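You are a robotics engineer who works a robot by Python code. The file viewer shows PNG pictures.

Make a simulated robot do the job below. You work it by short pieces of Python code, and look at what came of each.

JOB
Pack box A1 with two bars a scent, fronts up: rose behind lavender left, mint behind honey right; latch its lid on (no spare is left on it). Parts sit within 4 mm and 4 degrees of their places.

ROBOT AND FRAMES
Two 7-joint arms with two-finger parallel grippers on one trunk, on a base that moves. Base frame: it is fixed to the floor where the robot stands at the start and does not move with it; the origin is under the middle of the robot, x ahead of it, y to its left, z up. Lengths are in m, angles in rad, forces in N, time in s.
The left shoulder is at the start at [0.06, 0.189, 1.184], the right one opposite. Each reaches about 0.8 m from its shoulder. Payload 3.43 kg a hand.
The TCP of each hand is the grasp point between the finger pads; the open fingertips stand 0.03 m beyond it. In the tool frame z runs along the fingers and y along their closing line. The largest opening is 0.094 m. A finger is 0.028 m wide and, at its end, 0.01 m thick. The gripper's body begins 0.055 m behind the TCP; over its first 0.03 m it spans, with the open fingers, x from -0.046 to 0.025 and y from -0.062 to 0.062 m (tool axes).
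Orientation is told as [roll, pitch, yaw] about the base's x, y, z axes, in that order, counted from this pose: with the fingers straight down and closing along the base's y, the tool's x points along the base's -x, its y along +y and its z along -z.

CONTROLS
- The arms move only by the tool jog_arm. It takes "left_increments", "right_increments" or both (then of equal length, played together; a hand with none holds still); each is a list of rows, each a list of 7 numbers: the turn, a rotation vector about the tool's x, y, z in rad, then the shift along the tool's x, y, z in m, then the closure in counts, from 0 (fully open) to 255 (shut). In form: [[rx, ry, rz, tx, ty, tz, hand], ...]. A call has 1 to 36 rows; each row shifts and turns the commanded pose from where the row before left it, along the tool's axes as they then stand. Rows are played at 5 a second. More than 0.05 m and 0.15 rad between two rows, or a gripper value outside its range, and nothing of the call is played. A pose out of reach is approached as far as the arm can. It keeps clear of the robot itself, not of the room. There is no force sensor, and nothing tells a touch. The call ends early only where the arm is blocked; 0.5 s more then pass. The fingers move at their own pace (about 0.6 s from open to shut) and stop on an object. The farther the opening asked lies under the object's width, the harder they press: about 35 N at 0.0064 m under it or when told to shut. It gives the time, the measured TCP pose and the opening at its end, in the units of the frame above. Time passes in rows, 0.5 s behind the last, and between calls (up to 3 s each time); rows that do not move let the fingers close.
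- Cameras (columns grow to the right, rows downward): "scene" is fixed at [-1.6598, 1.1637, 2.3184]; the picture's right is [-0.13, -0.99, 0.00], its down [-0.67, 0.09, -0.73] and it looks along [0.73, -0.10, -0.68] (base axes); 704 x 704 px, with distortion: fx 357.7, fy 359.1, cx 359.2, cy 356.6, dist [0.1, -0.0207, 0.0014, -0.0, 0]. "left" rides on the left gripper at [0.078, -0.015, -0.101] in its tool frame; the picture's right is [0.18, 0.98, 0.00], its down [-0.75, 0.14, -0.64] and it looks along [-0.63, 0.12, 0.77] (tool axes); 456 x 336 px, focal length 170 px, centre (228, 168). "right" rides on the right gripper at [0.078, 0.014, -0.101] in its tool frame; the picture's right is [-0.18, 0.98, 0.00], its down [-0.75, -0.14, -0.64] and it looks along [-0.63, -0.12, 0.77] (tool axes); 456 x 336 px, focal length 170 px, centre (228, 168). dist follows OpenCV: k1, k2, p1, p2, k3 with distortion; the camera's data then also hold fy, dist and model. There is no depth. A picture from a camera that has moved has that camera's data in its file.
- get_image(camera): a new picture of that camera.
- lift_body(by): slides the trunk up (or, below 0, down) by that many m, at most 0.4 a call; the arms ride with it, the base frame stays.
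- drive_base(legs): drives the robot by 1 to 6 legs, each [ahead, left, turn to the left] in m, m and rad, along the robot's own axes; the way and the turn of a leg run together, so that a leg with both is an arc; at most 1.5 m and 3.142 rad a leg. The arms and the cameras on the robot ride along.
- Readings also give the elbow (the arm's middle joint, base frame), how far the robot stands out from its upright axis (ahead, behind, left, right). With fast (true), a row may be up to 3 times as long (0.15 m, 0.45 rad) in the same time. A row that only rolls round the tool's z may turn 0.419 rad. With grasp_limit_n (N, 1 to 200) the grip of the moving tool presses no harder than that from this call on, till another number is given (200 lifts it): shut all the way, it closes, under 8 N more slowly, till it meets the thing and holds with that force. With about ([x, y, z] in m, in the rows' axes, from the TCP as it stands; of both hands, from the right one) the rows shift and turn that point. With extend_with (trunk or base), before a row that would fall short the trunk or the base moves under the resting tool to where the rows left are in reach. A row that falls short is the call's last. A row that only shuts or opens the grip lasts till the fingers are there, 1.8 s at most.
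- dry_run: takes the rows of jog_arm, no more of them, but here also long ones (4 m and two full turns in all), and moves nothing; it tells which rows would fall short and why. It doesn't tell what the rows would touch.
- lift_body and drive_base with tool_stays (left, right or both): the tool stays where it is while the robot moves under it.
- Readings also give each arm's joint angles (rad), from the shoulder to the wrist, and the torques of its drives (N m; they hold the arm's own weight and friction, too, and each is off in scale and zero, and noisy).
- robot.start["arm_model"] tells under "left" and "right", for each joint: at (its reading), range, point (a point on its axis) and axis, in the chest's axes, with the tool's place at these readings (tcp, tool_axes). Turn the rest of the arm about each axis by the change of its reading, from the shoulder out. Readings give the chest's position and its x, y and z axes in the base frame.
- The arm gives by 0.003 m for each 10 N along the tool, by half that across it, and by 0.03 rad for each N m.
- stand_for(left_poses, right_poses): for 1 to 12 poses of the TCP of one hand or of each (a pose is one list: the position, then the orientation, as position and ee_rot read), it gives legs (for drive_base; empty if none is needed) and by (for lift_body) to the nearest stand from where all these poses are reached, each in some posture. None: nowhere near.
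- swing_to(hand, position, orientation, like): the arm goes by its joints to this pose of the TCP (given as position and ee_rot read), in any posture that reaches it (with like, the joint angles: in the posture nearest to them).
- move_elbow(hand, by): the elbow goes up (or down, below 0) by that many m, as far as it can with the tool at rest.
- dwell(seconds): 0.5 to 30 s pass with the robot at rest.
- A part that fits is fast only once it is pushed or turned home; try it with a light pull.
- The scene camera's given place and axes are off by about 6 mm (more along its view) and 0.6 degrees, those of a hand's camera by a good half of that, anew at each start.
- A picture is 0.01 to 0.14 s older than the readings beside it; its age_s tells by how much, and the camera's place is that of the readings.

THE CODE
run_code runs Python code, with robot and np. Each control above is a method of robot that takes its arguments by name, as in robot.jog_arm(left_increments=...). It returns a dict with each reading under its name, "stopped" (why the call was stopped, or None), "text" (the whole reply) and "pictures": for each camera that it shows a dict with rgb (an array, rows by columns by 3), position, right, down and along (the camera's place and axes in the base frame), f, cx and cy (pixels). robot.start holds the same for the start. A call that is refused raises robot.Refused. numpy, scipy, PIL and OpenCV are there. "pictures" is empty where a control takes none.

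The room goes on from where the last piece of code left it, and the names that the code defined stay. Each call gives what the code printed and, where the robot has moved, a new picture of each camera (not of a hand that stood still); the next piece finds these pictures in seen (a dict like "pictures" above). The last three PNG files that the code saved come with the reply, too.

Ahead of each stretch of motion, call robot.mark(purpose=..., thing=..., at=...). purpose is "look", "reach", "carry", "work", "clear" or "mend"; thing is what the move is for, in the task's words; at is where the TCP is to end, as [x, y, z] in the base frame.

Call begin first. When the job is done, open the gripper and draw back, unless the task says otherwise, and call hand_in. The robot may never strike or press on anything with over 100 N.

Request:
begin()

```text
The code runs in /workdir/runs/start0.
time: 0.0
left_position: [0.4107, 0.0379, 1.1392]
left_ee_rot: [0.002, 0.0, 0.001]
left_gripper_width: 0.0943
left_joint angles: [-0.403, 0.379, -0.07, 1.873, 0.0, 0.96, 0.403]
left_joint torques: [-0.36, -11.19, -7.74, -4.9, 0.0, 0.05, 0.0]
left_elbow: [0.1898, 0.1331, 1.472]
right_position: [0.1711, -0.4277, 1.1401]
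right_ee_rot: [0.0, 0.001, 0.0]
right_gripper_width: 0.0941
right_joint angles: [1.134, 0.038, -0.054, 2.323, 0.0, 0.834, -1.134]
right_joint torques: [-0.02, -4.75, -6.79, -4.51, -0.02, -0.02, -0.03]
right_elbow: [0.0748, -0.2239, 1.5042]
trunk travel left (down, up): [-0.756, 0.234]
robot x, y, heading: [0.0011, -0.0007, -0.001]
stands out: [0.462, 0.23, 0.274, 0.489]
chest position: [0.0005, -0.002, 1.1837]
chest axes: [[1.0, 0.0, -0.0007], [0.0, 1.0, 0.0009], [0.0007, -0.0009, 1.0]]
at 0 s; pictures: scene, right, left
```

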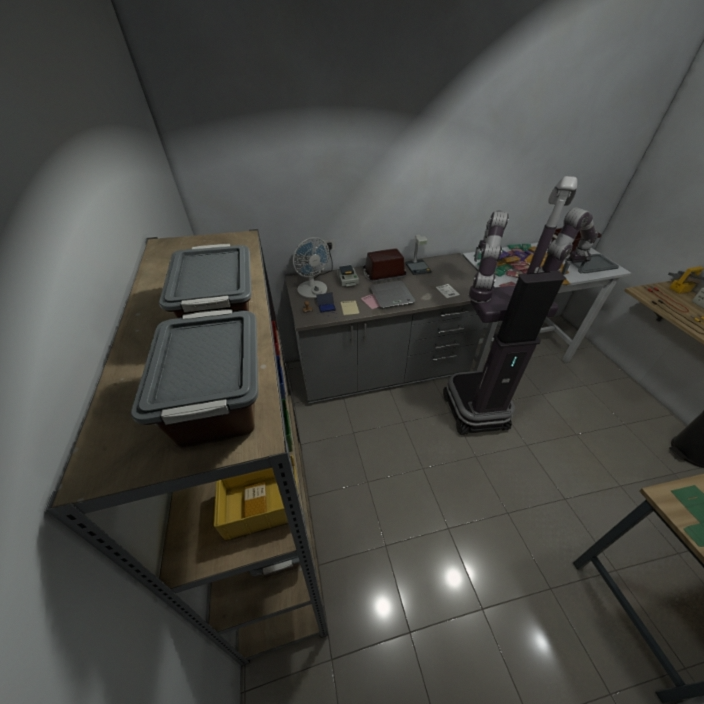

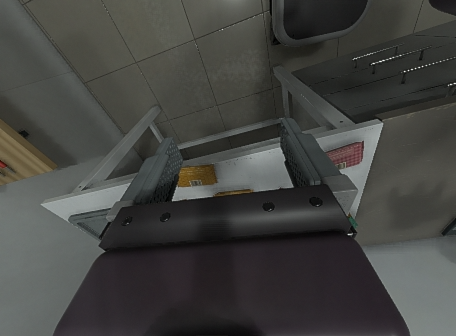

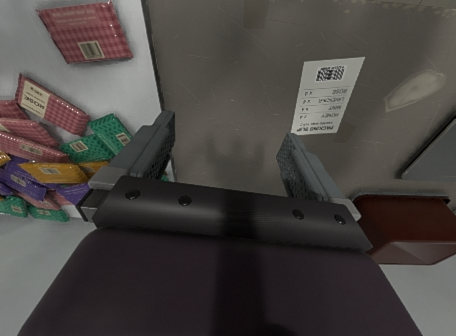

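```python
import numpy as np, cv2, json
from PIL import Image
print(robot.start.keys())
for k,v in robot.start.items():
    if k not in('pictures',): print(k, v)
P=robot.start['pictures']
for c in P:
    print(c,{k:v for k,v in P[c].items() if k!='rgb'})
def save(im,name,s=1,rot=False):
    im=np.ascontiguousarray(im)
    if rot: im=im[::-1,::-1]
    Image.fromarray(im).resize((int(im.shape[1]*s),int(im.shape[0]*s)),Image.LANCZOS).save(name)
save(P['scene']['rgb'][170:380,430:660],'a.png',5)
save(P['left']['rgb'],'b.png',3,True)
save(P['right']['rgb'],'c.png',3,True)
```

```text
dict_keys(['stopped', 'text', 'time', 'left_position', 'left_ee_rot', 'left_gripper_width', 'left_joint angles', 'left_joint torques', 'left_elbow', 'right_position', 'right_ee_rot', 'right_gripper_width', 'right_joint angles', 'right_joint torques', 'right_elbow', 'trunk travel left (down, up)', 'robot x, y, heading', 'stands out', 'chest position', 'chest axes', 'pictures', 'arm_model'])
stopped None
text time: 0.0
left_position: [0.4107, 0.0379, 1.1392]
left_ee_rot: [0.002, 0.0, 0.001]
left_gripper_width: 0.0943
left_joint angles: [-0.403, 0.379, -0.07, 1.873, 0.0, 0.96, 0.403]
left_joint torques: [-0.36, -11.19, -7.74, -4.9, 0.0, 0.05, 0.0]
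left_elbow: [0.1898, 0.1331, 1.472]
right_position: [0.1711, -0.4277, 1.1401]
right_ee_rot: [0.0, 0.001, 0.0]
right_gripper_width: 0.0941
right_joint angles: [1.134, 0.038, -0.054, 2.323, 0.0, 0.834, -1.134]
right_joint torques: [-0.02, -4.75, -6.79, -4.51, -0.02, -0.02, -0.03]
right_elbow: [0.0748, -0.2239, 1.5042]
trunk travel left (down, up): [-0.756, 0.234]
robot x, y, heading: [0.0011, -0.0007, -0.001]
stands out: [0.462, 0.23, 0.274, 0.489]
chest position: [0.0005, -0.002, 1.1837]
chest axes: [[1.0, 0.0, -0.0007], [0.0, 1.0, 0.0009], [0.0007, -0.0009, 1.0]]
time 0.0
left_position [0.4107, 0.0379, 1.1392]
left_ee_rot [0.002, 0.0, 0.001]
left_gripper_width 0.0943
left_joint angles [-0.403, 0.379, -0.07, 1.873, 0.0, 0.96, 0.403]
left_joint torques [-0.36, -11.19, -7.74, -4.9, 0.0, 0.05, 0.0]
left_elbow [0.1898, 0.1331, 1.472]
right_position [0.1711, -0.4277, 1.1401]
right_ee_rot [0.0, 0.001, 0.0]
right_gripper_width 0.0941
right_joint angles [1.134, 0.038, -0.054, 2.323, 0.0, 0.834, -1.134]
right_joint torques [-0.02, -4.75, -6.79, -4.51, -0.02, -0.02, -0.03]
right_elbow [0.0748, -0.2239, 1.5042]
trunk travel left (down, up) [-0.756, 0.234]
robot x, y, heading [0.0011, -0.0007, -0.001]
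stands out [0.462, 0.23, 0.274, 0.489]
chest position [0.0005, -0.002, 1.1837]
chest axes [[1.0, 0.0, -0.0007], [0.0, 1.0, 0.0009], [0.0007, -0.0009, 1.0]]
arm_model {'left': {'at': [-0.40282, 0.37821, -0.06981, 1.87291, 0.0, 0.96011, 0.40282], 'range': [[-2.25147, 2.25147], [-0.31416, 2.70526], [-0.45379, 1.65806], [0.03491, 2.56563], [-2.86234, 2.86234], [-2.00713, 0.95993], [-3.00197, 3.00197]], 'point': [[0.0593, 0.1898, -0.0997], [0.0592, 0.1899, 0.0003], [0.113, 0.1671, 0.1479], [0.1876, 0.1353, 0.2887], [0.2712, 0.0997, 0.2676], [0.4099, 0.0405, 0.1623], [0.41, 0.0405, 0.0923]], 'axis': [[-0.0007, 0.0009, 1.0], [0.3921, 0.9199, -0.0006], [0.3921, 0.9199, -0.0006], [0.3921, 0.9199, -0.0006], [-0.7541, 0.3218, 0.5725], [0.3921, 0.9199, -0.0005], [-0.0009, 0.001, 1.0]], 'slides': [False, False, False, False, False, False, False], 'tcp': [0.4101, 0.0403, -0.0427], 'tool_axes': [[-1.0, 0.0001, -0.0009], [0.0001, 1.0, -0.001], [0.0009, -0.001, -1.0]]}, 'right': {'at': [1.13429, 0.0384, -0.05463, 2.32268, 0.0, 0.83479, -1.13446], 'range': [[-2.25147, 2.25147], [-0.31416, 2.70526], [-0.45379, 1.65806], [0.03491, 2.56563], [-2.86234, 2.86234], [-2.00713, 0.95993], [-3.00197, 3.00197]], 'point': [[0.0592, -0.1878, -0.0994], [0.0592, -0.1877, 0.0006], [0.0616, -0.1931, 0.1593], [0.0751, -0.222, 0.3186], [0.1121, -0.3013, 0.2863], [0.1698, -0.425, 0.1631], [0.1699, -0.4251, 0.0931]], 'axis': [[0.0007, -0.0009, -1.0], [0.9063, 0.4227, 0.0002], [0.9063, 0.4227, 0.0002], [0.9063, 0.4227, 0.0002], [0.3139, -0.6726, -0.6702], [0.9062, 0.4227, 0.0002], [0.0008, -0.0013, -1.0]], 'slides': [False, False, False, False, False, False, False], 'tcp': [0.17, -0.4253, -0.0419], 'tool_axes': [[-1.0, -0.0001, -0.0008], [-0.0001, 1.0, -0.0013], [0.0008, -0.0013, -1.0]]}}
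scene {'position': array([-1.6598,  1.1637,  2.3184]), 'right': array([-0.1344, -0.9909,  0.    ]), 'down': array([-0.6746,  0.0915, -0.7325]), 'along': array([ 0.7258, -0.0984, -0.6808]), 'f': 357.7, 'cx': 359.2, 'cy': 356.6, 'fy': 359.1, 'dist': array([ 0.1   , -0.0207,  0.0014, -0.    ,  0.    ]), 'model': 'radial', 'age_s': 0.125}
right {'position': array([ 0.0947, -0.4129,  1.2418]), 'right': array([0.1843, 0.9828, 0.    ]), 'down': array([ 0.7544, -0.1415,  0.6411]), 'along': array([ 0.6301, -0.1181, -0.7675]), 'f': 169.6, 'cx': 228.0, 'cy': 168.0, 'age_s': 0.034}
left {'position': array([0.3338, 0.0249, 1.2401]), 'right': array([-1.839e-01,  9.829e-01,  7.000e-04]), 'down': array([0.7536, 0.1405, 0.6421]), 'along': array([ 0.631 ,  0.1186, -0.7666]), 'f': 169.6, 'cx': 228.0, 'cy': 168.0, 'age_s': 0.033}
at 0 s; pictures: a.png, b.png, c.png
```

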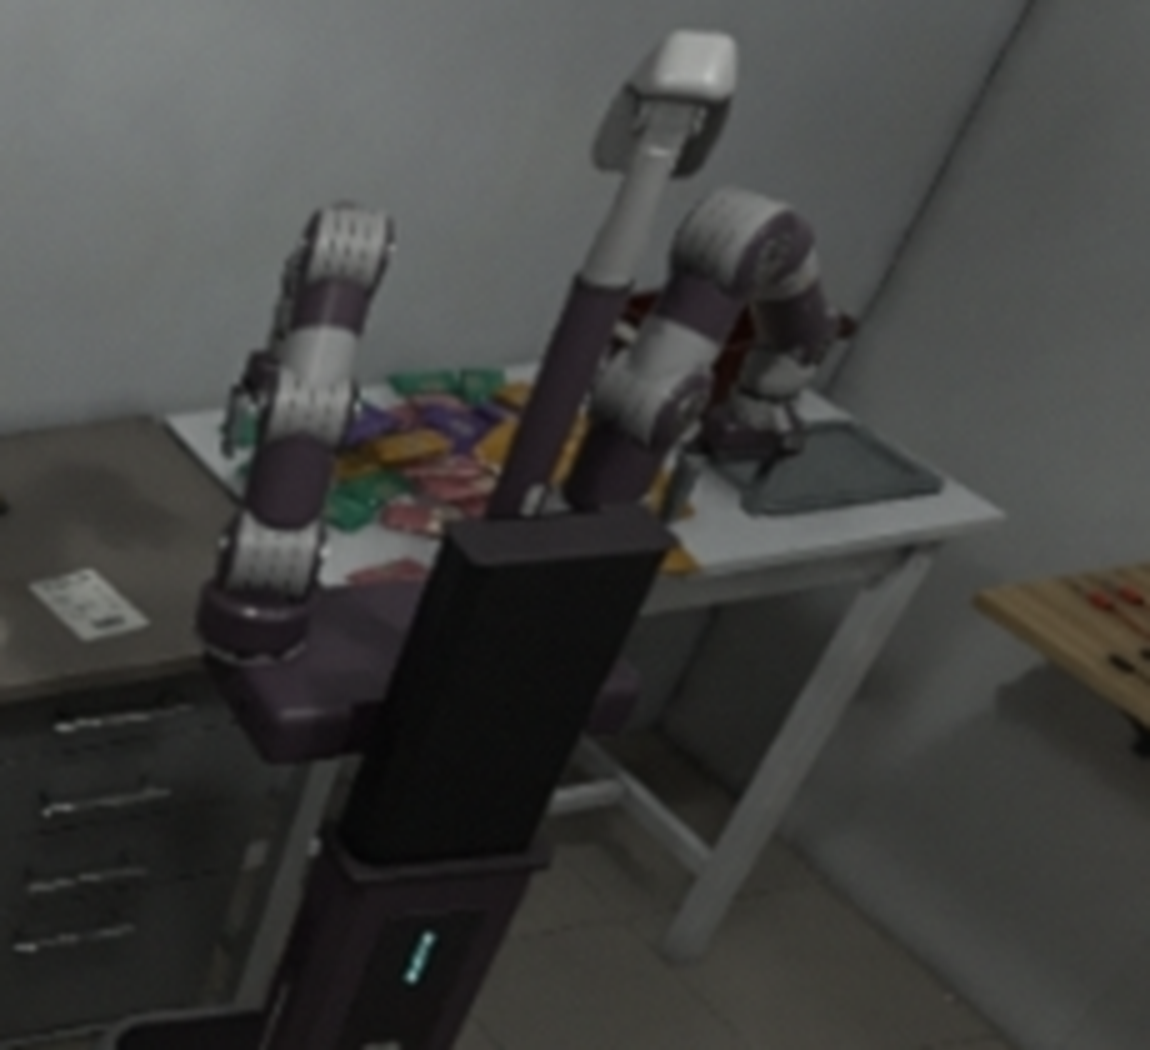

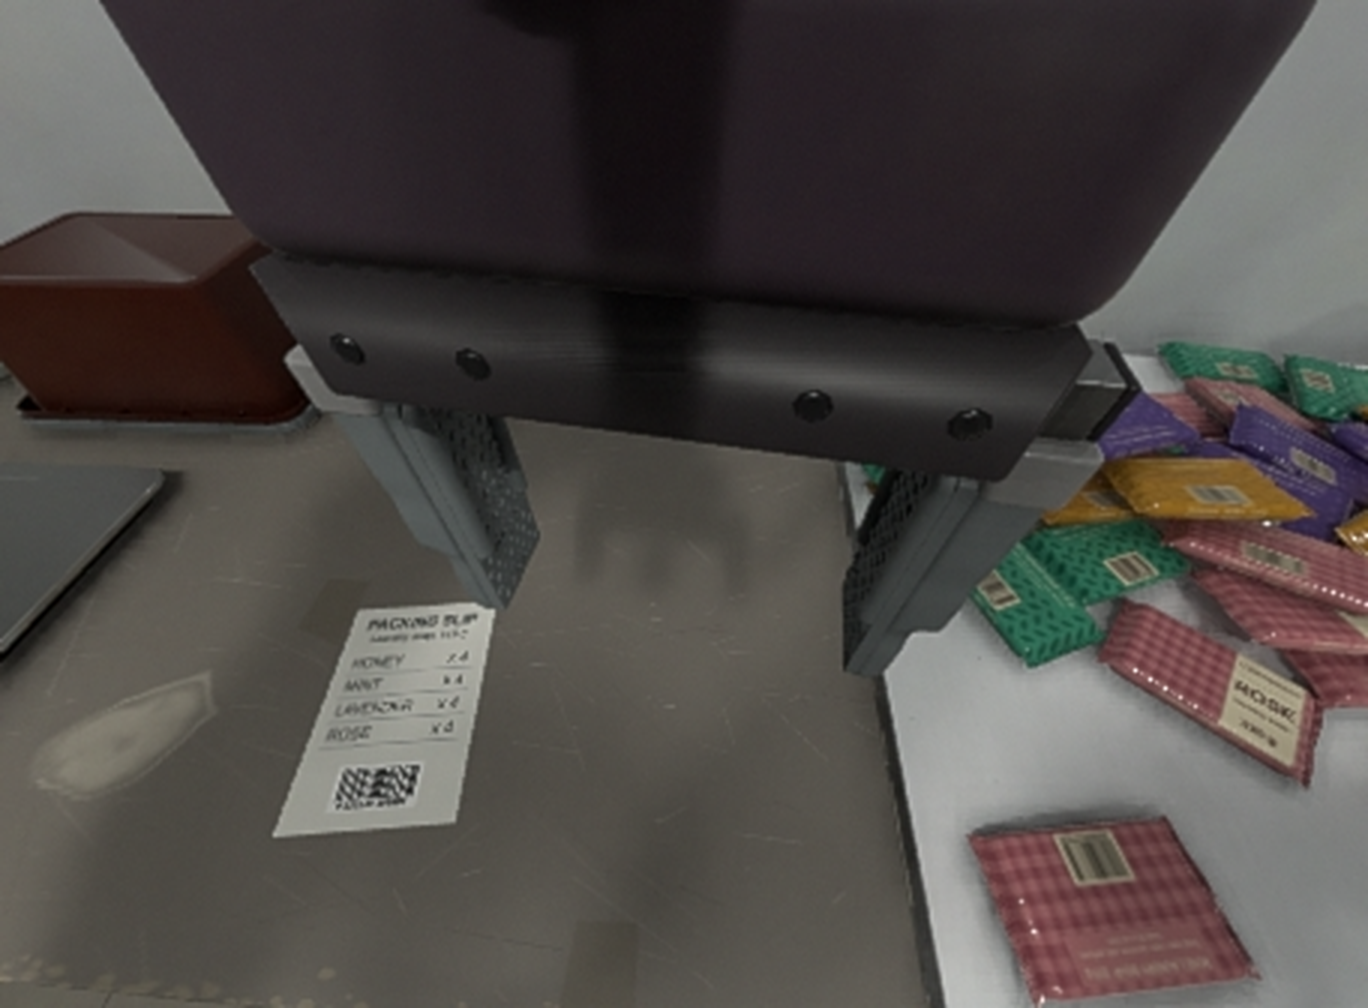

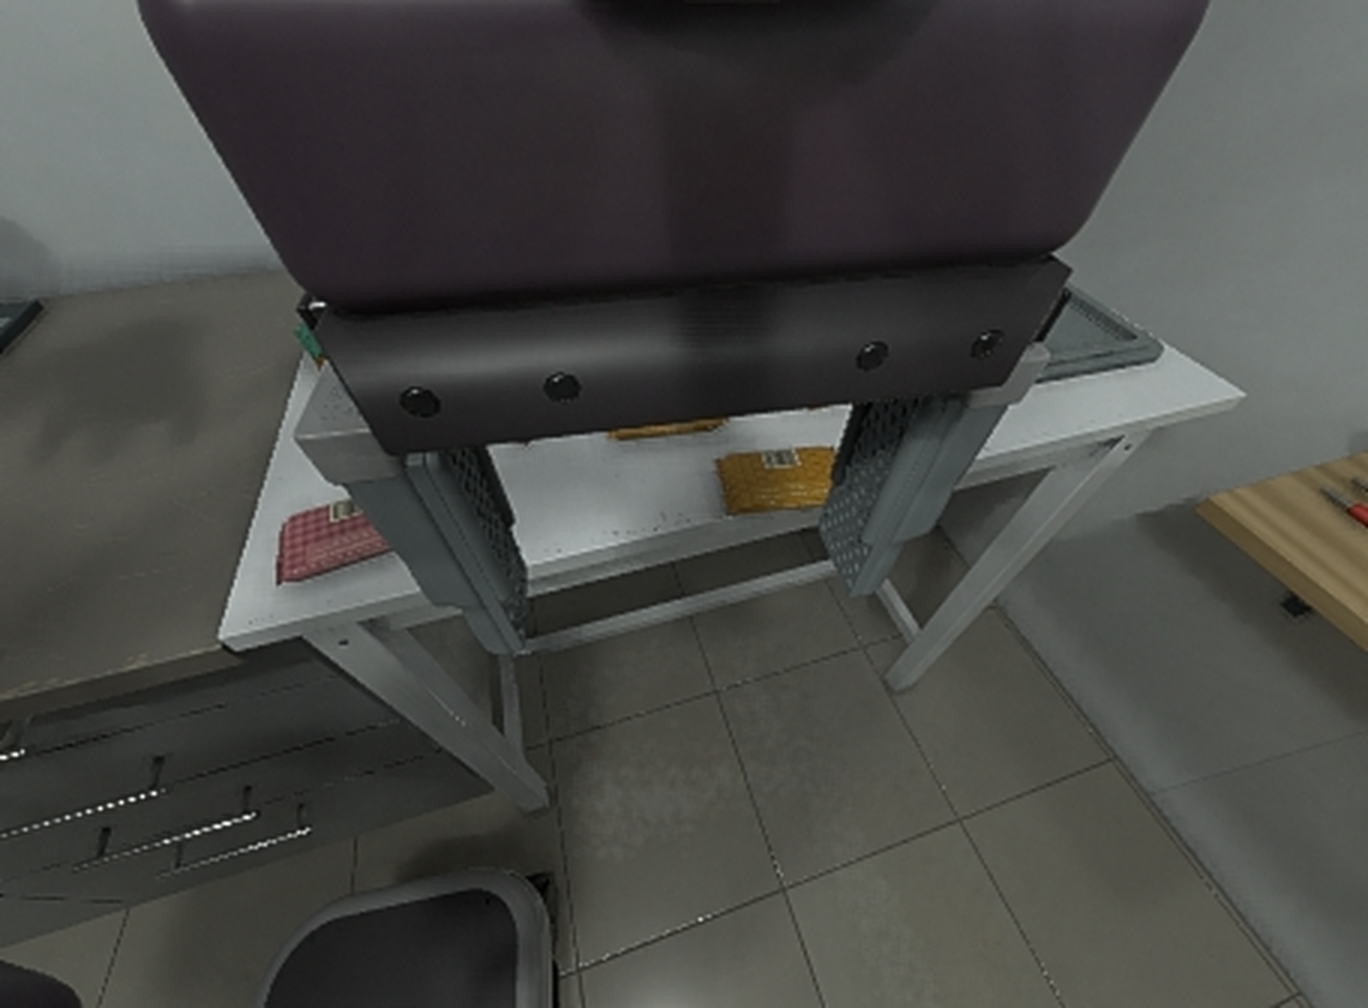

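```python
from scipy.spatial.transform import Rotation as Rot
from scipy.optimize import least_squares
def ray(p,u,v):
    if 'dist' in p:
        K=np.array([[p['f'],0,p['cx']],[0,p['fy'],p['cy']],[0,0,1]])
        x,y=cv2.undistortPoints(np.array([[[u,v]]],float),K,np.array(p['dist']))[0,0]
    else:
        x,y=(u-p['cx'])/p['f'],(v-p['cy'])/p['f']
    d=x*np.array(p['right'])+y*np.array(p['down'])+np.array(p['along'])
    return np.array(p['position']),d/np.linalg.norm(d)
def proj(p,X):
    X=np.atleast_2d(X)-np.array(p['position'])
    c=np.stack([X@p['right'],X@p['down'],X@p['along']],1)
    if 'dist' in p:
        K=np.array([[p['f'],0,p['cx']],[0,p['fy'],p['cy']],[0,0,1]])
        return cv2.projectPoints(c,np.zeros(3),np.zeros(3),K,np.array(p['dist']))[0][:,0]
    return c[:,:2]/c[:,2:]*p['f']+[p['cx'],p['cy']]
def onz(p,u,v,z):
    o,d=ray(p,u,v); return o+d*(z-o[2])/d[2]
def tri(rs):
    A=np.zeros((3,3));b=np.zeros(3)
    for o,d in rs:
        M=np.eye(3)-np.outer(d,d);A+=M;b+=M@o
    X=np.linalg.solve(A,b)
    return X,[round(float(np.linalg.norm(np.cross(X-o,d))),4) for o,d in rs]
def R3(u,v,s=3): # from rotated, s-times picture to raw px
    return 455-((u+.5)/s-.5),335-((v+.5)/s-.5)
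np.set_printoptions(precision=4,suppress=True,linewidth=160)
S=lambda u,v:(430+(u+.5)/5-.5,170+(v+.5)/5-.5)
print('table nr',tri([ray(P['right'],*R3(1245,394)),ray(P['scene'],*S(1003,514))]))
print('pink fl',tri([ray(P['right'],*R3(282,522)),ray(P['left'],*R3(970,835))]))
print('pink nl',tri([ray(P['right'],*R3(280,583)),ray(P['left'],*R3(1035,1005))]))
for z in (0.85,0.88,0.9):
  print(z,'nl',onz(P['right'],*R3(220,637),z),'nr',onz(P['right'],*R3(1245,394),z),'fl',onz(P['scene'],*S(165,415),z),'nr',onz(P['scene'],*S(1003,514),z))
  print(' lid',[onz(P['scene'],*S(*q),z) for q in[(752,510),(942,490),(850,425)]])
save(P['scene']['rgb'][205:300,525:635],'a.png',10)
```

```text
table nr (array([ 0.3825, -1.0181,  0.9495]), [0.0155, 0.0155])
pink fl (array([ 0.4075, -0.1293,  0.9023]), [0.0056, 0.0056])
pink nl (array([ 0.3424, -0.147 ,  0.9046]), [0.0064, 0.0064])
0.85 nl [ 0.3443 -0.0737  0.85  ] nr [ 0.4585 -1.1796  0.85  ] fl [ 1.0807 -0.1028  0.85  ] nr [ 0.5572 -1.207   0.85  ]
 lid [array([ 0.63  , -0.8663,  0.85  ]), array([ 0.6379, -1.1684,  0.85  ]), array([ 0.8543, -1.1623,  0.85  ])]
0.88 nl [ 0.3252 -0.0996  0.88  ] nr [ 0.4306 -1.1209  0.88  ] fl [ 1.0247 -0.0769  0.88  ] nr [ 0.5119 -1.1585  0.88  ]
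 lid [array([ 0.5832, -0.8248,  0.88  ]), array([ 0.5909, -1.1207,  0.88  ]), array([ 0.803 , -1.1148,  0.88  ])]
0.9 nl [ 0.3124 -0.1169  0.9   ] nr [ 0.4121 -1.0818  0.9   ] fl [ 0.9874 -0.0596  0.9   ] nr [ 0.4817 -1.1262  0.9   ]
 lid [array([ 0.552 , -0.7972,  0.9   ]), array([ 0.5597, -1.089 ,  0.9   ]), array([ 0.7687, -1.0831,  0.9   ])]
at 0 s; pictures: a.png
```

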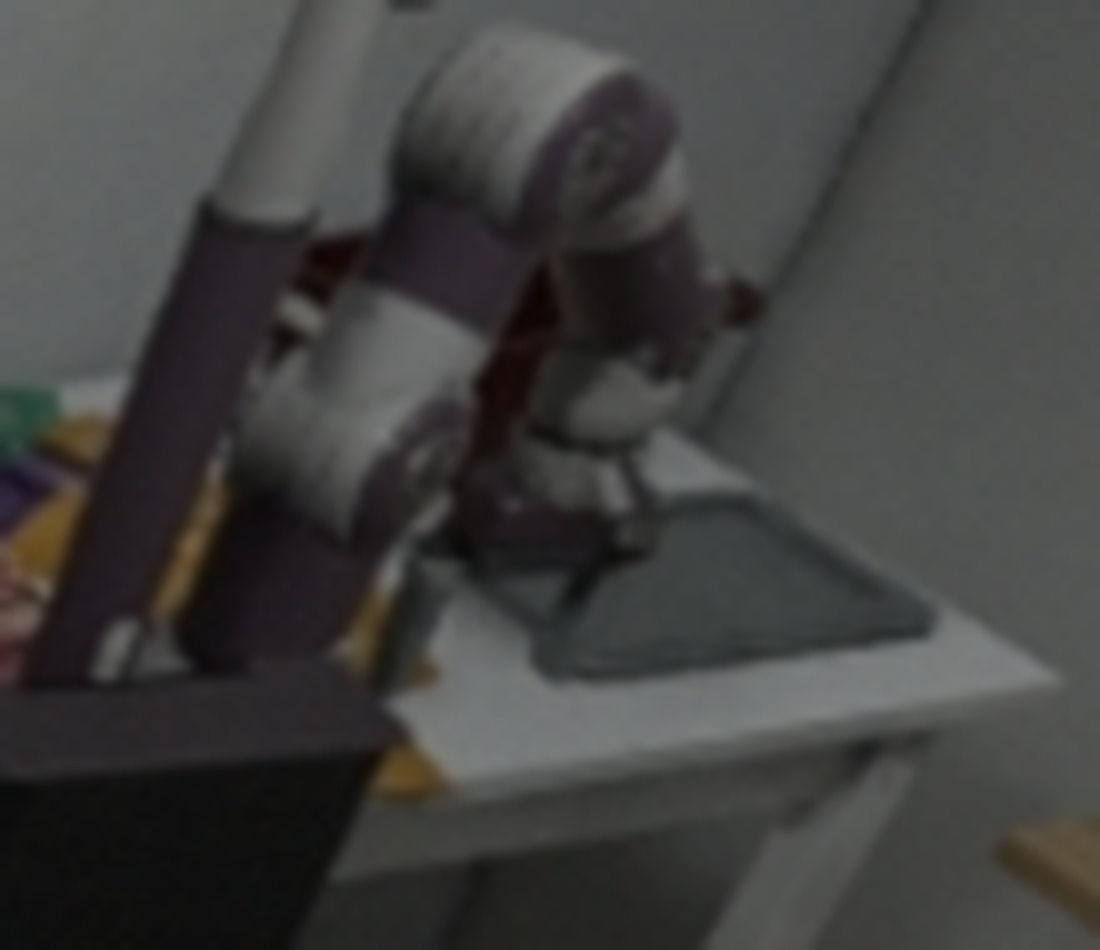

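```python
print('left edge',[onz(P['left'],*R3(*q),0.9) for q in[(945,1005),(885,690),(848,480)]])
print('front edge',[onz(P['right'],*R3(*q),0.9) for q in[(220,637),(530,575),(730,517),(980,457),(1245,394)]])
print('leg feet',[onz(P['right'],*R3(*q),0.0) for q in[(540,808),(900,690)]])
print('base',[onz(P['right'],*R3(*q),0.2) for q in[(480,870),(400,880),(550,940),(300,930),(555,1000)]])
print('bench',tri([ray(P['right'],*R3(1197,508)),ray(P['scene'],*S(975,600))]))
print('bench edge',[onz(P['right'],*R3(*q),0.88) for q in[(1197,508),(1367,625),(1367,452)]])
print('base scene',[onz(P['scene'],*q,0.0) for q in[(460,433),(512,428),(445,398)]])
for z in(0.1,0.15,0.2):print('cross',z,[onz(P['right'],*R3(*q),z) for q in[(530,645),(830,575)]])
print('box',[onz(P['scene'],525+q[0]/10,205+q[1]/10,z) for z in (1.0,1.05) for q in[(290,250),(760,295)]])
save(P['scene']['rgb'][240:450,420:640],'a.png',5)
save(P['scene']['rgb'][220:330,280:480],'b.png',6)
```

```text
left edge [array([ 0.3292, -0.1033,  0.9   ]), array([ 0.4781, -0.0853,  0.9   ]), array([ 0.6668, -0.0653,  0.9   ])]
front edge [array([ 0.3124, -0.1169,  0.9   ]), array([ 0.3241, -0.335 ,  0.9   ]), array([ 0.3513, -0.5027,  0.9   ]), array([ 0.3779, -0.7525,  0.9   ]), array([ 0.4121, -1.0818,  0.9   ])]
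leg feet [array([ 0.3401, -0.153 ,  0.    ]), array([ 0.4315, -1.0149,  0.    ])]
base [array([ 0.2281, -0.0961,  0.2   ]), array([0.2386, 0.0325, 0.2   ]), array([ 0.1172, -0.2086,  0.2   ]), array([0.2014, 0.1761, 0.2   ]), array([ 0.0482, -0.2145,  0.2   ])]
bench (array([ 0.3095, -0.9703,  0.8678]), [0.0121, 0.0121])
bench edge [array([ 0.2976, -0.9316,  0.88  ]), array([ 0.173 , -0.9647,  0.88  ]), array([ 0.3289, -1.1602,  0.88  ])]
base scene [array([-0.141 ,  0.1776,  0.    ]), array([-0.1437, -0.2309,  0.    ]), array([0.21  , 0.1815, 0.    ])]
cross 0.1 [array([ 0.6647, -0.1535,  0.1   ]), array([ 0.7168, -0.9226,  0.1   ])]
cross 0.15 [array([ 0.6398, -0.1649,  0.15  ]), array([ 0.6895, -0.9003,  0.15  ])]
cross 0.2 [array([ 0.6148, -0.1762,  0.2   ]), array([ 0.6623, -0.878 ,  0.2   ])]
box [array([ 1.0484, -0.8277,  1.    ]), array([ 0.9009, -1.1285,  1.    ]), array([ 0.9456, -0.7522,  1.05  ]), array([ 0.8037, -1.0416,  1.05  ])]
at 0 s; pictures: a.png, b.png
```

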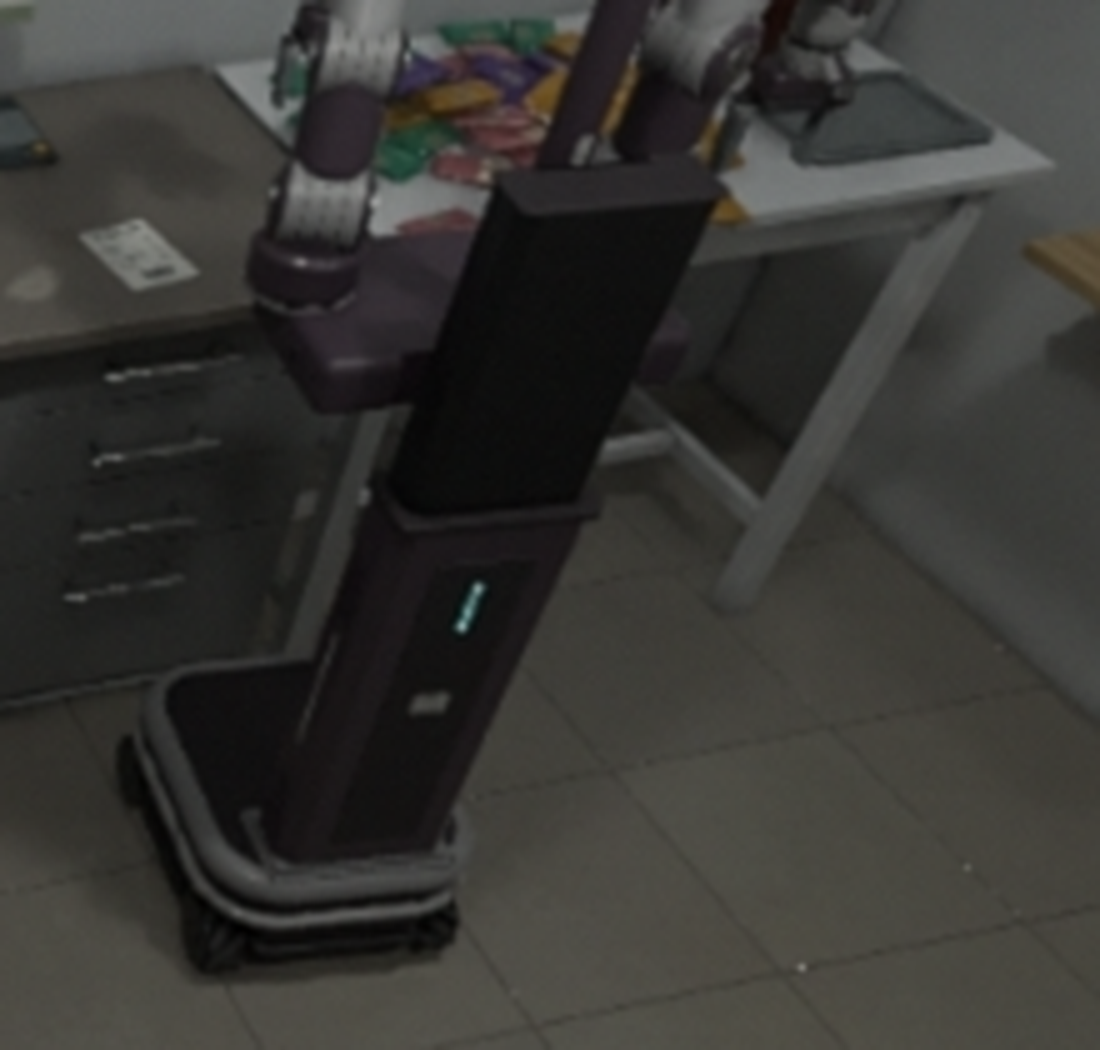

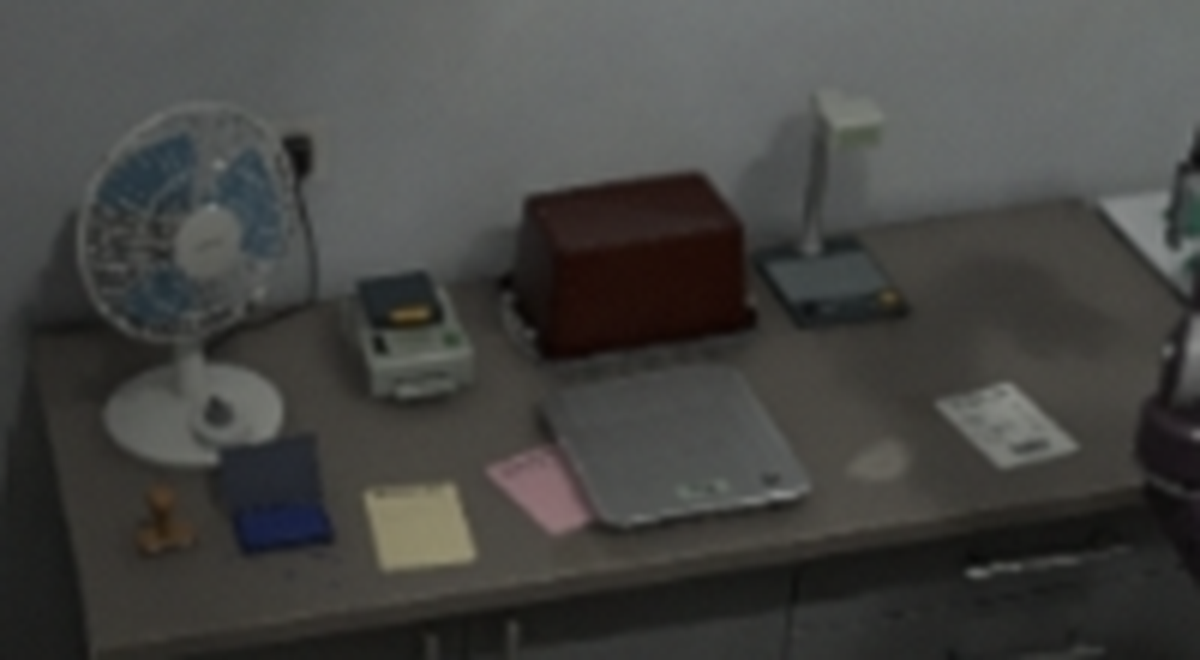

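```python
AM=robot.start['arm_model']
R0=np.diag([-1.,1,-1])
def Rof(rpy): return Rot.from_euler('xyz',rpy).as_matrix()@R0
def rpyof(R): return Rot.from_matrix(R@R0.T).as_euler('xyz')
def fk(h,q,allp=False):
    m=AM[h];R=np.eye(3);t=np.zeros(3);pts=[]
    for a,p,ax,qq in zip(m['at'],m['point'],m['axis'],q):
        p=np.array(p);ax=np.array(ax);ax=ax/np.linalg.norm(ax)
        pts.append(R@p+t)
        r=Rot.from_rotvec(ax*(qq-a)).as_matrix()
        t=R@(p-r@p)+t;R=R@r
    X=R@np.array(m['tcp'])+t;RR=R@np.array(m['tool_axes']).T
    return (X,RR,pts) if allp else (X,RR)
def ik(h,X,R,q0):
    rg=np.array(AM[h]['range']);q0=np.clip(q0,rg[:,0]+1e-3,rg[:,1]-1e-3)
    def f(q):
        x,r=fk(h,q);return np.r_[(x-X),0.2*Rot.from_matrix(r@R.T).as_rotvec(),1e-3*(q-q0)]
    s=least_squares(f,q0,bounds=(rg[:,0],rg[:,1]),max_nfev=60)
    return s.x,np.linalg.norm(s.fun[:6])
q0=np.array(AM['right']['at'])
for dz in(-0.45,-0.4,-0.35,-0.3,-0.25,-0.2,-0.15,-0.1,-0.05,0,0.05):
    ok=[]
    for r in np.arange(0.1,0.62,0.02):
        q,e=ik('right',np.array([0.059+r,-0.188,dz]),R0,np.array([0,0.6,0.3,1.5,0,0.8,0]))
        if e<1e-3: ok.append(round(r,2))
    print(dz,ok[0] if ok else None,ok[-1] if ok else None)
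```

```text
-0.45 0.1 0.54
-0.4 0.1 0.54
-0.35 0.1 0.56
-0.3 0.1 0.56
-0.25 0.1 0.54
-0.2 0.12 0.52
-0.15 0.16 0.5
-0.1 0.18 0.46
-0.05 0.18 0.4
0 None None
0.05 None None
at 0 s; pictures: none, as the robot has not moved
```

```python
robot.mark(purpose="reach",thing="the bars and box A1 on the packing table",at=[0.60,-0.50,1.28])
r=robot.lift_body(by=0.14);print(r['stopped'])
r=robot.drive_base(legs=[[0.0,-0.43,0.105],[0.15,-0.16,0.0]])
print(r['text'])
ST=r
```

```text
None
time: 6.8
left_position: [0.5958, -0.4888, 1.2791]
left_ee_rot: [0.002, 0.002, 0.108]
left_gripper_width: 0.0943
left_joint angles: [-0.405, 0.394, -0.101, 1.888, -0.002, 0.962, 0.405]
left_joint torques: [-0.11, -11.79, -7.75, -4.86, -0.05, 0.09, -0.07]
left_elbow: [0.3613, -0.4154, 1.6127]
right_position: [0.4053, -0.9777, 1.2799]
right_ee_rot: [0.003, 0.004, 0.106]
right_gripper_width: 0.0941
right_joint angles: [1.134, 0.03, -0.037, 2.313, 0.0, 0.838, -1.134]
right_joint torques: [0.24, -5.48, -7.0, -4.4, -0.03, 0.04, 0.01]
right_elbow: [0.2897, -0.7838, 1.6416]
trunk travel left (down, up): [-0.896, 0.094]
robot x, y, heading: [0.1906, -0.5693, 0.106]
stands out: [0.464, 0.245, 0.272, 0.491]
chest position: [0.1912, -0.5709, 1.3228]
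chest axes: [[0.9944, 0.1061, -0.0019], [-0.1061, 0.9944, 0.0021], [0.0021, -0.0019, 1.0]]
at 7 s; pictures: scene, right, left
```

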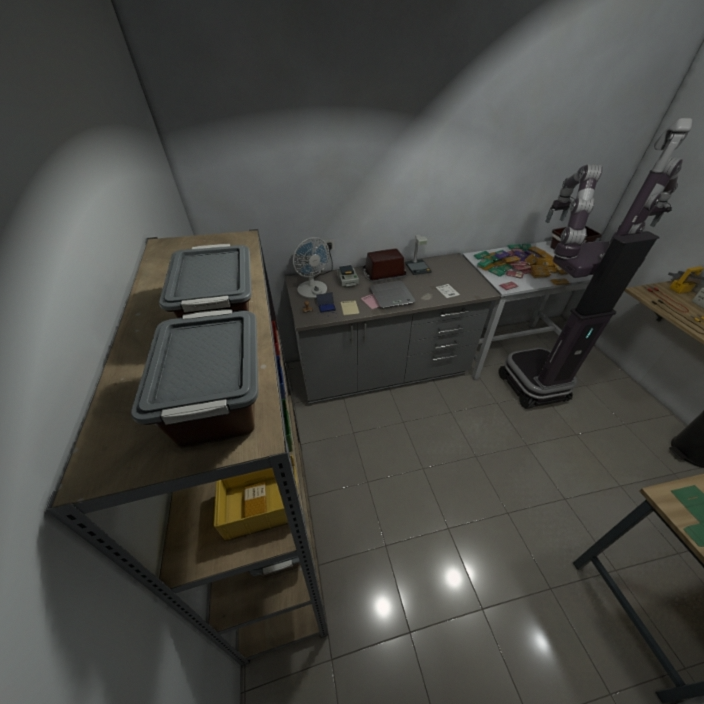

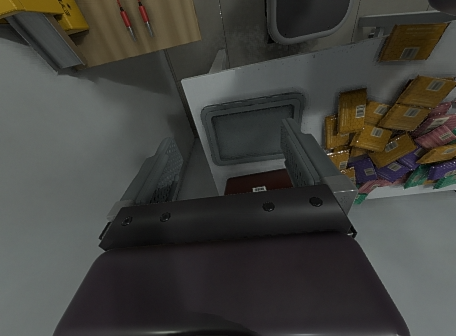

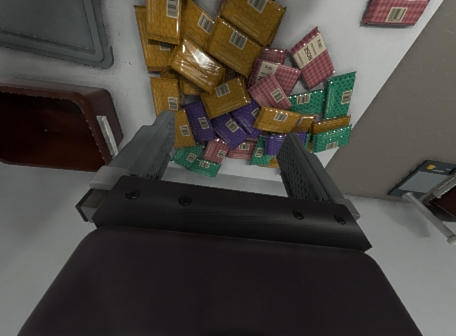

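```python
P1=seen
print({c:{k:v for k,v in P1[c].items() if k!='rgb'} for c in('left','right')})
def crop(p,name,x0,y0,x1,y1,s,gain=1.0):
    # crop given in the 180deg-rotated picture
    im=p['rgb'][::-1,::-1][y0:y1,x0:x1].astype(float)*gain
    im=np.clip(im,0,255).astype(np.uint8)
    Image.fromarray(im).resize((im.shape[1]*s,im.shape[0]*s),Image.BICUBIC).save(name)
crop(P1['left'],'a.png',20,140,330,336,5,1.3)
crop(P1['right'],'b.png',0,120,290,336,5,1.4)
save(P1['scene']['rgb'][215:305,460:610],'c.png',9)
```

```text
{'left': {'position': array([ 0.5197, -0.5108,  1.3807]), 'right': array([-0.2861,  0.9582,  0.0034]), 'down': array([0.7361, 0.2176, 0.641 ]), 'along': array([ 0.6134,  0.1859, -0.7676]), 'f': 169.6, 'cx': 228.0, 'cy': 168.0, 'age_s': 0.03}, 'right': {'position': array([ 0.3293, -0.9702,  1.3805]), 'right': array([0.0791, 0.9969, 0.0033]), 'down': array([ 0.7659, -0.0629,  0.6398]), 'along': array([ 0.638 , -0.0482, -0.7685]), 'f': 169.6, 'cx': 228.0, 'cy': 168.0, 'age_s': 0.031}}
at 7 s; pictures: a.png, b.png, c.png
```

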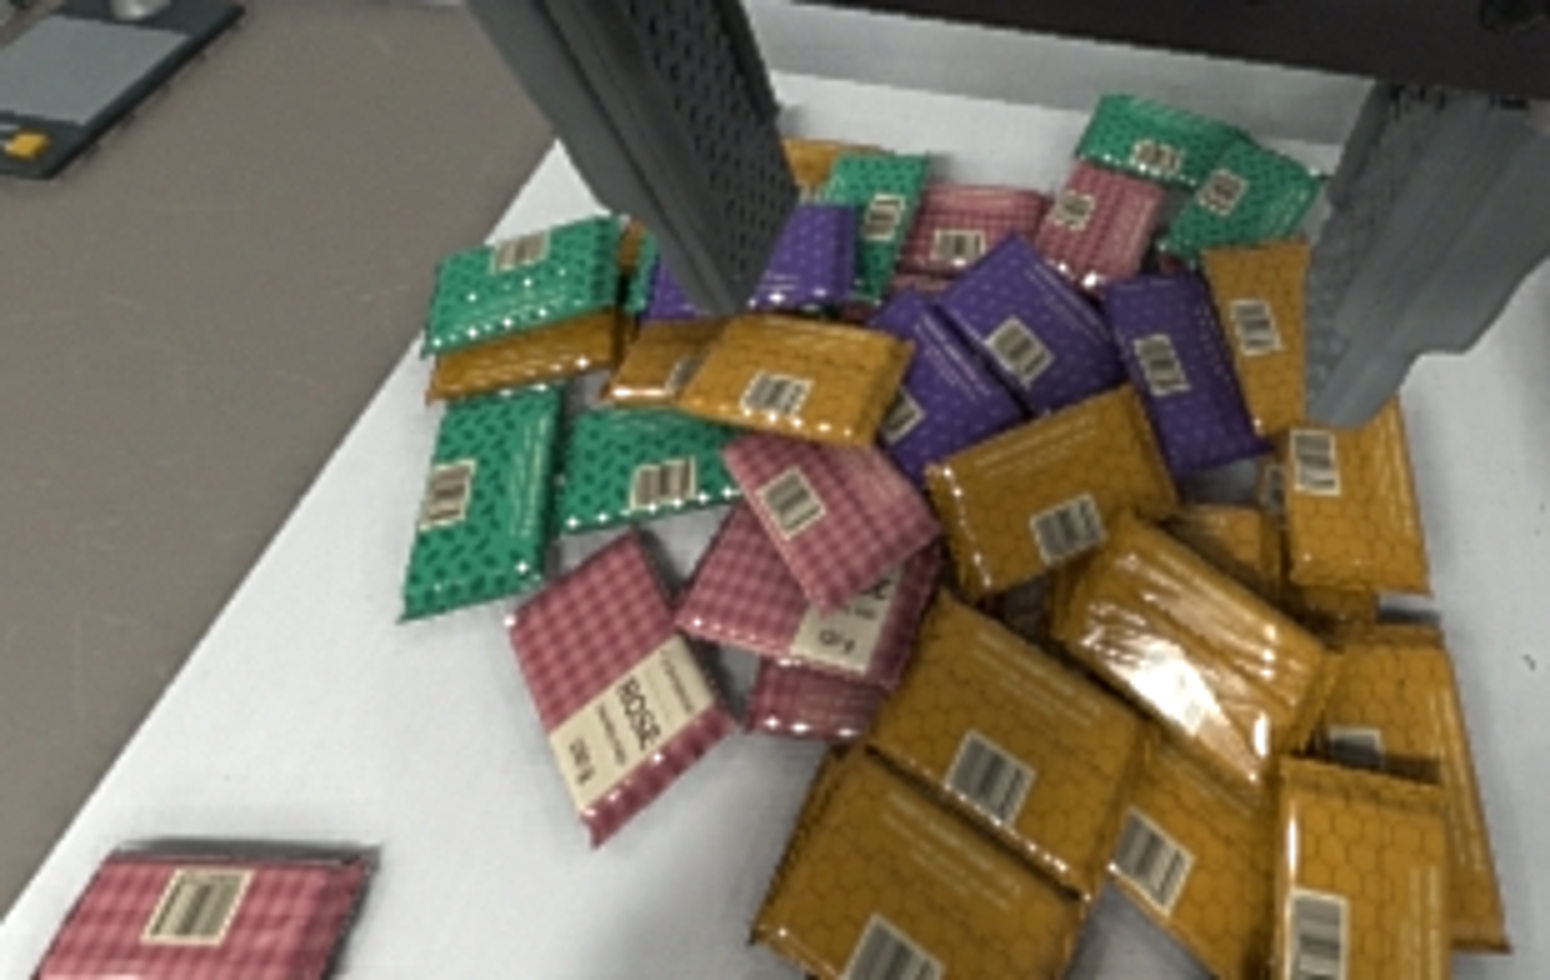

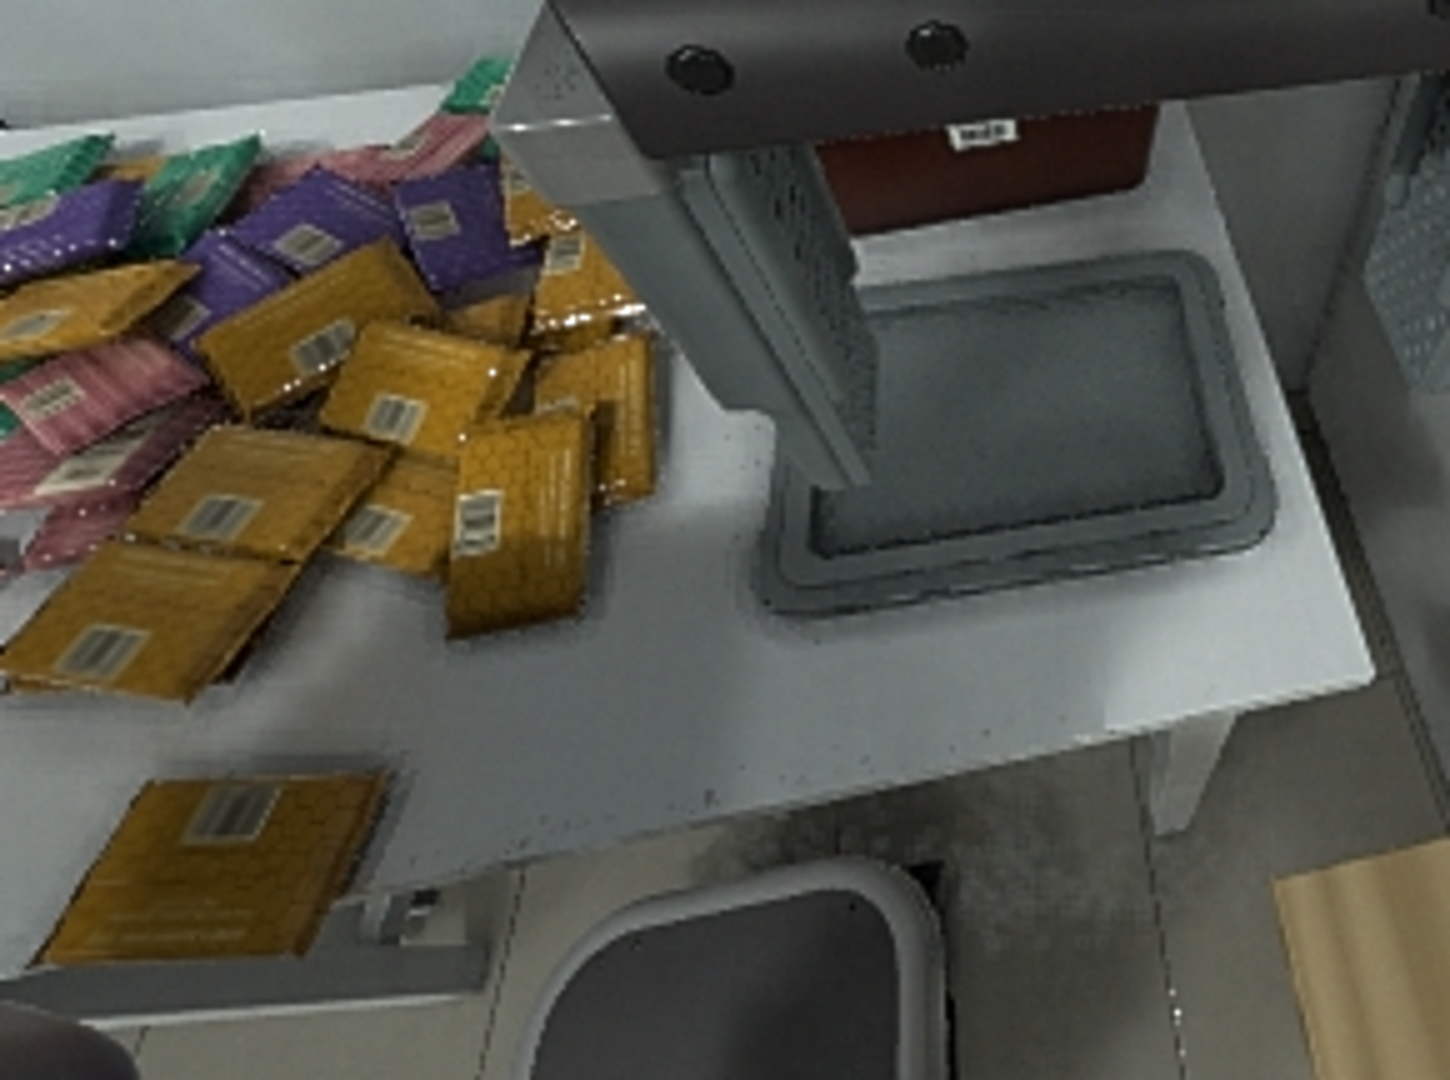

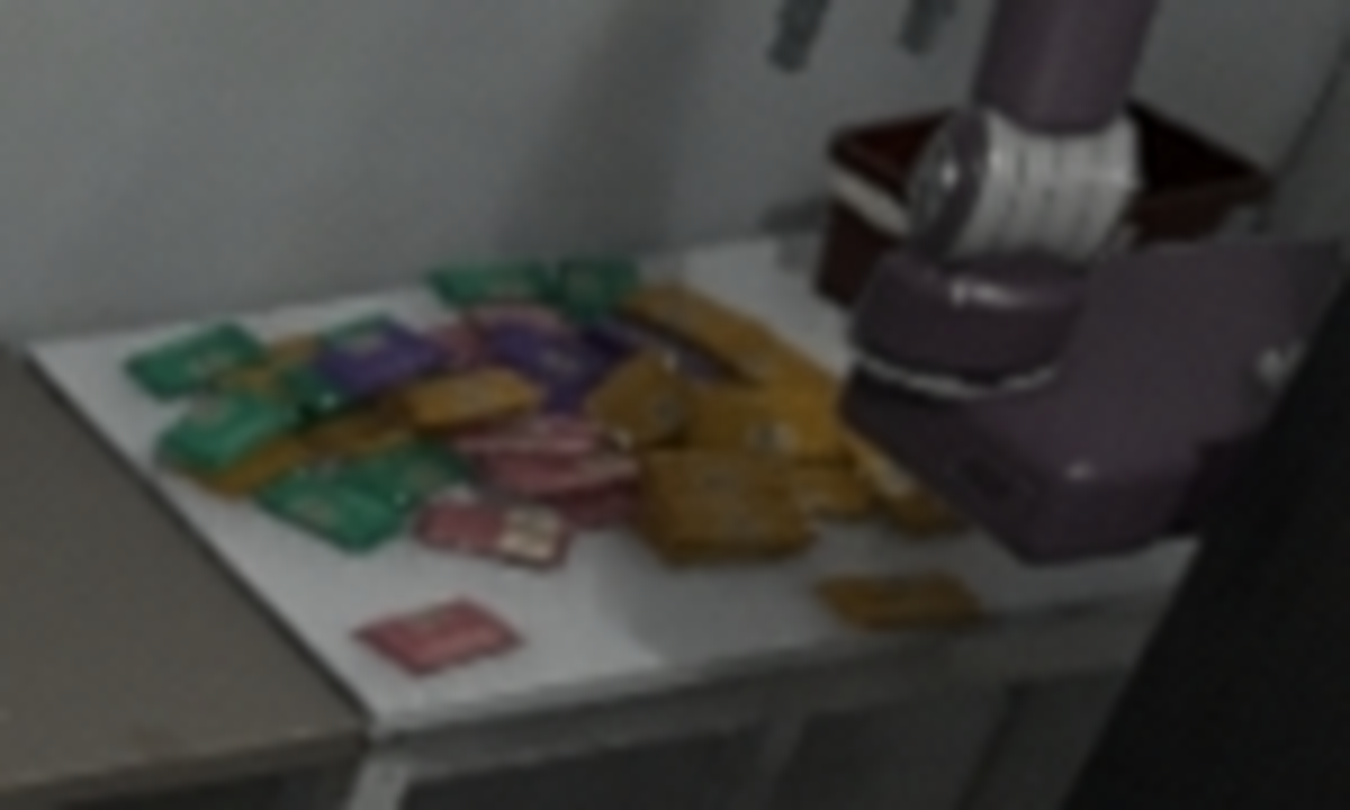

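```python
def topview(p,z,x0,x1,y0,y1,res=0.0005,gain=1.3,grid=0.05):
    xs=np.arange(x1,x0,-res);ys=np.arange(y1,y0,-res)
    Y,X=np.meshgrid(ys,xs)
    W=np.stack([X.ravel(),Y.ravel(),np.full(X.size,z)],1)
    uv=proj(p,W).reshape(X.shape+(2,)).astype(np.float32)
    im=cv2.remap(np.ascontiguousarray(p['rgb']),uv[...,0],uv[...,1],cv2.INTER_CUBIC)
    im=np.clip(im*gain,0,255).astype(np.uint8)
    if grid:
        for x in np.arange(np.ceil(x0/grid)*grid,x1,grid):
            v=int(round((x1-x)/res));cv2.line(im,(0,v),(12,v),(255,255,0),1);cv2.putText(im,'%.2f'%x,(14,v+4),0,0.45,(255,255,0),1)
            for y in np.arange(np.ceil(y0/grid)*grid,y1,grid):
                u=int(round((y1-y)/res));cv2.drawMarker(im,(u,v),(0,255,255),cv2.MARKER_CROSS,6,1)
        for y in np.arange(np.ceil(y0/grid)*grid,y1,grid):
            u=int(round((y1-y)/res));cv2.putText(im,'%.2f'%y,(u-20,14),0,0.45,(255,255,0),1)
    return im
Image.fromarray(topview(P1['left'],0.92,0.3,1.05,-1.15,-0.02,0.0007)).save('a.png')
Image.fromarray(topview(P1['right'],0.91,0.3,1.05,-1.15,-0.02,0.0007)).save('b.png')
crop(P1['left'],'c.png',290,140,456,336,7,1.8)
def C(u,v,x0,y0,s): return 455-(x0+(u+.5)/s-.5),335-(y0+(v+.5)/s-.5)
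L=lambda u,v:ray(P1['left'],*C(u,v,20,140,5));Rr=lambda u,v:ray(P1['right'],*C(u,v,0,120,5))
print('bc1',tri([L(990,780),Rr(218,517)]))
print('bc2',tri([L(1067,533),Rr(322,348)]))
print('bc3',tri([L(1150,860),Rr(375,528)]))
print('bc lav',tri([L(1018,352),Rr(306,247)]))
print('bc lav2',tri([L(1158,367),Rr(430,220)]))
print('bc rose',tri([L(790,503),Rr(50,398)]))
print('corner',tri([ray(P['right'],*R3(1245,394)),Rr(1375,682)]))
print('pink',tri([ray(P['left'],*R3(1090,858)),L(198,905)]))
print('rose corner',tri([ray(P['left'],*R3(1308,785)),L(597,845)]))
print('mint corner',tri([ray(P['left'],*R3(1030,667)),L(402,622)]))
print('honey bc',tri([ray(P['right'],*R3(782,458)),Rr(232,812)]))
```

```text
bc1 (array([ 0.5391, -0.4868,  0.9345]), [0.0058, 0.0058])
bc2 (array([ 0.6414, -0.4924,  0.9396]), [0.0063, 0.0063])
bc3 (array([ 0.5338, -0.5583,  0.9162]), [0.0062, 0.0062])
bc lav (array([ 0.7249, -0.4407,  0.9402]), [0.006, 0.006])
bc lav2 (array([ 0.7373, -0.518 ,  0.9446]), [0.0069, 0.0069])
bc rose (array([ 0.6144, -0.3588,  0.946 ]), [0.0067, 0.0067])
corner (array([ 0.423 , -1.1017,  0.8896]), [0.0014, 0.0014])
pink (array([ 0.402 , -0.1832,  0.9104]), [0.0001, 0.0001])
rose corner (array([ 0.465 , -0.3263,  0.9023]), [0.0004, 0.0004])
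mint corner (array([ 0.5106, -0.1821,  0.9033]), [0.0001, 0.0001])
honey bc (array([ 0.4047, -0.5614,  0.9129]), [0.0046, 0.0046])
at 7 s; pictures: a.png, b.png, c.png
```

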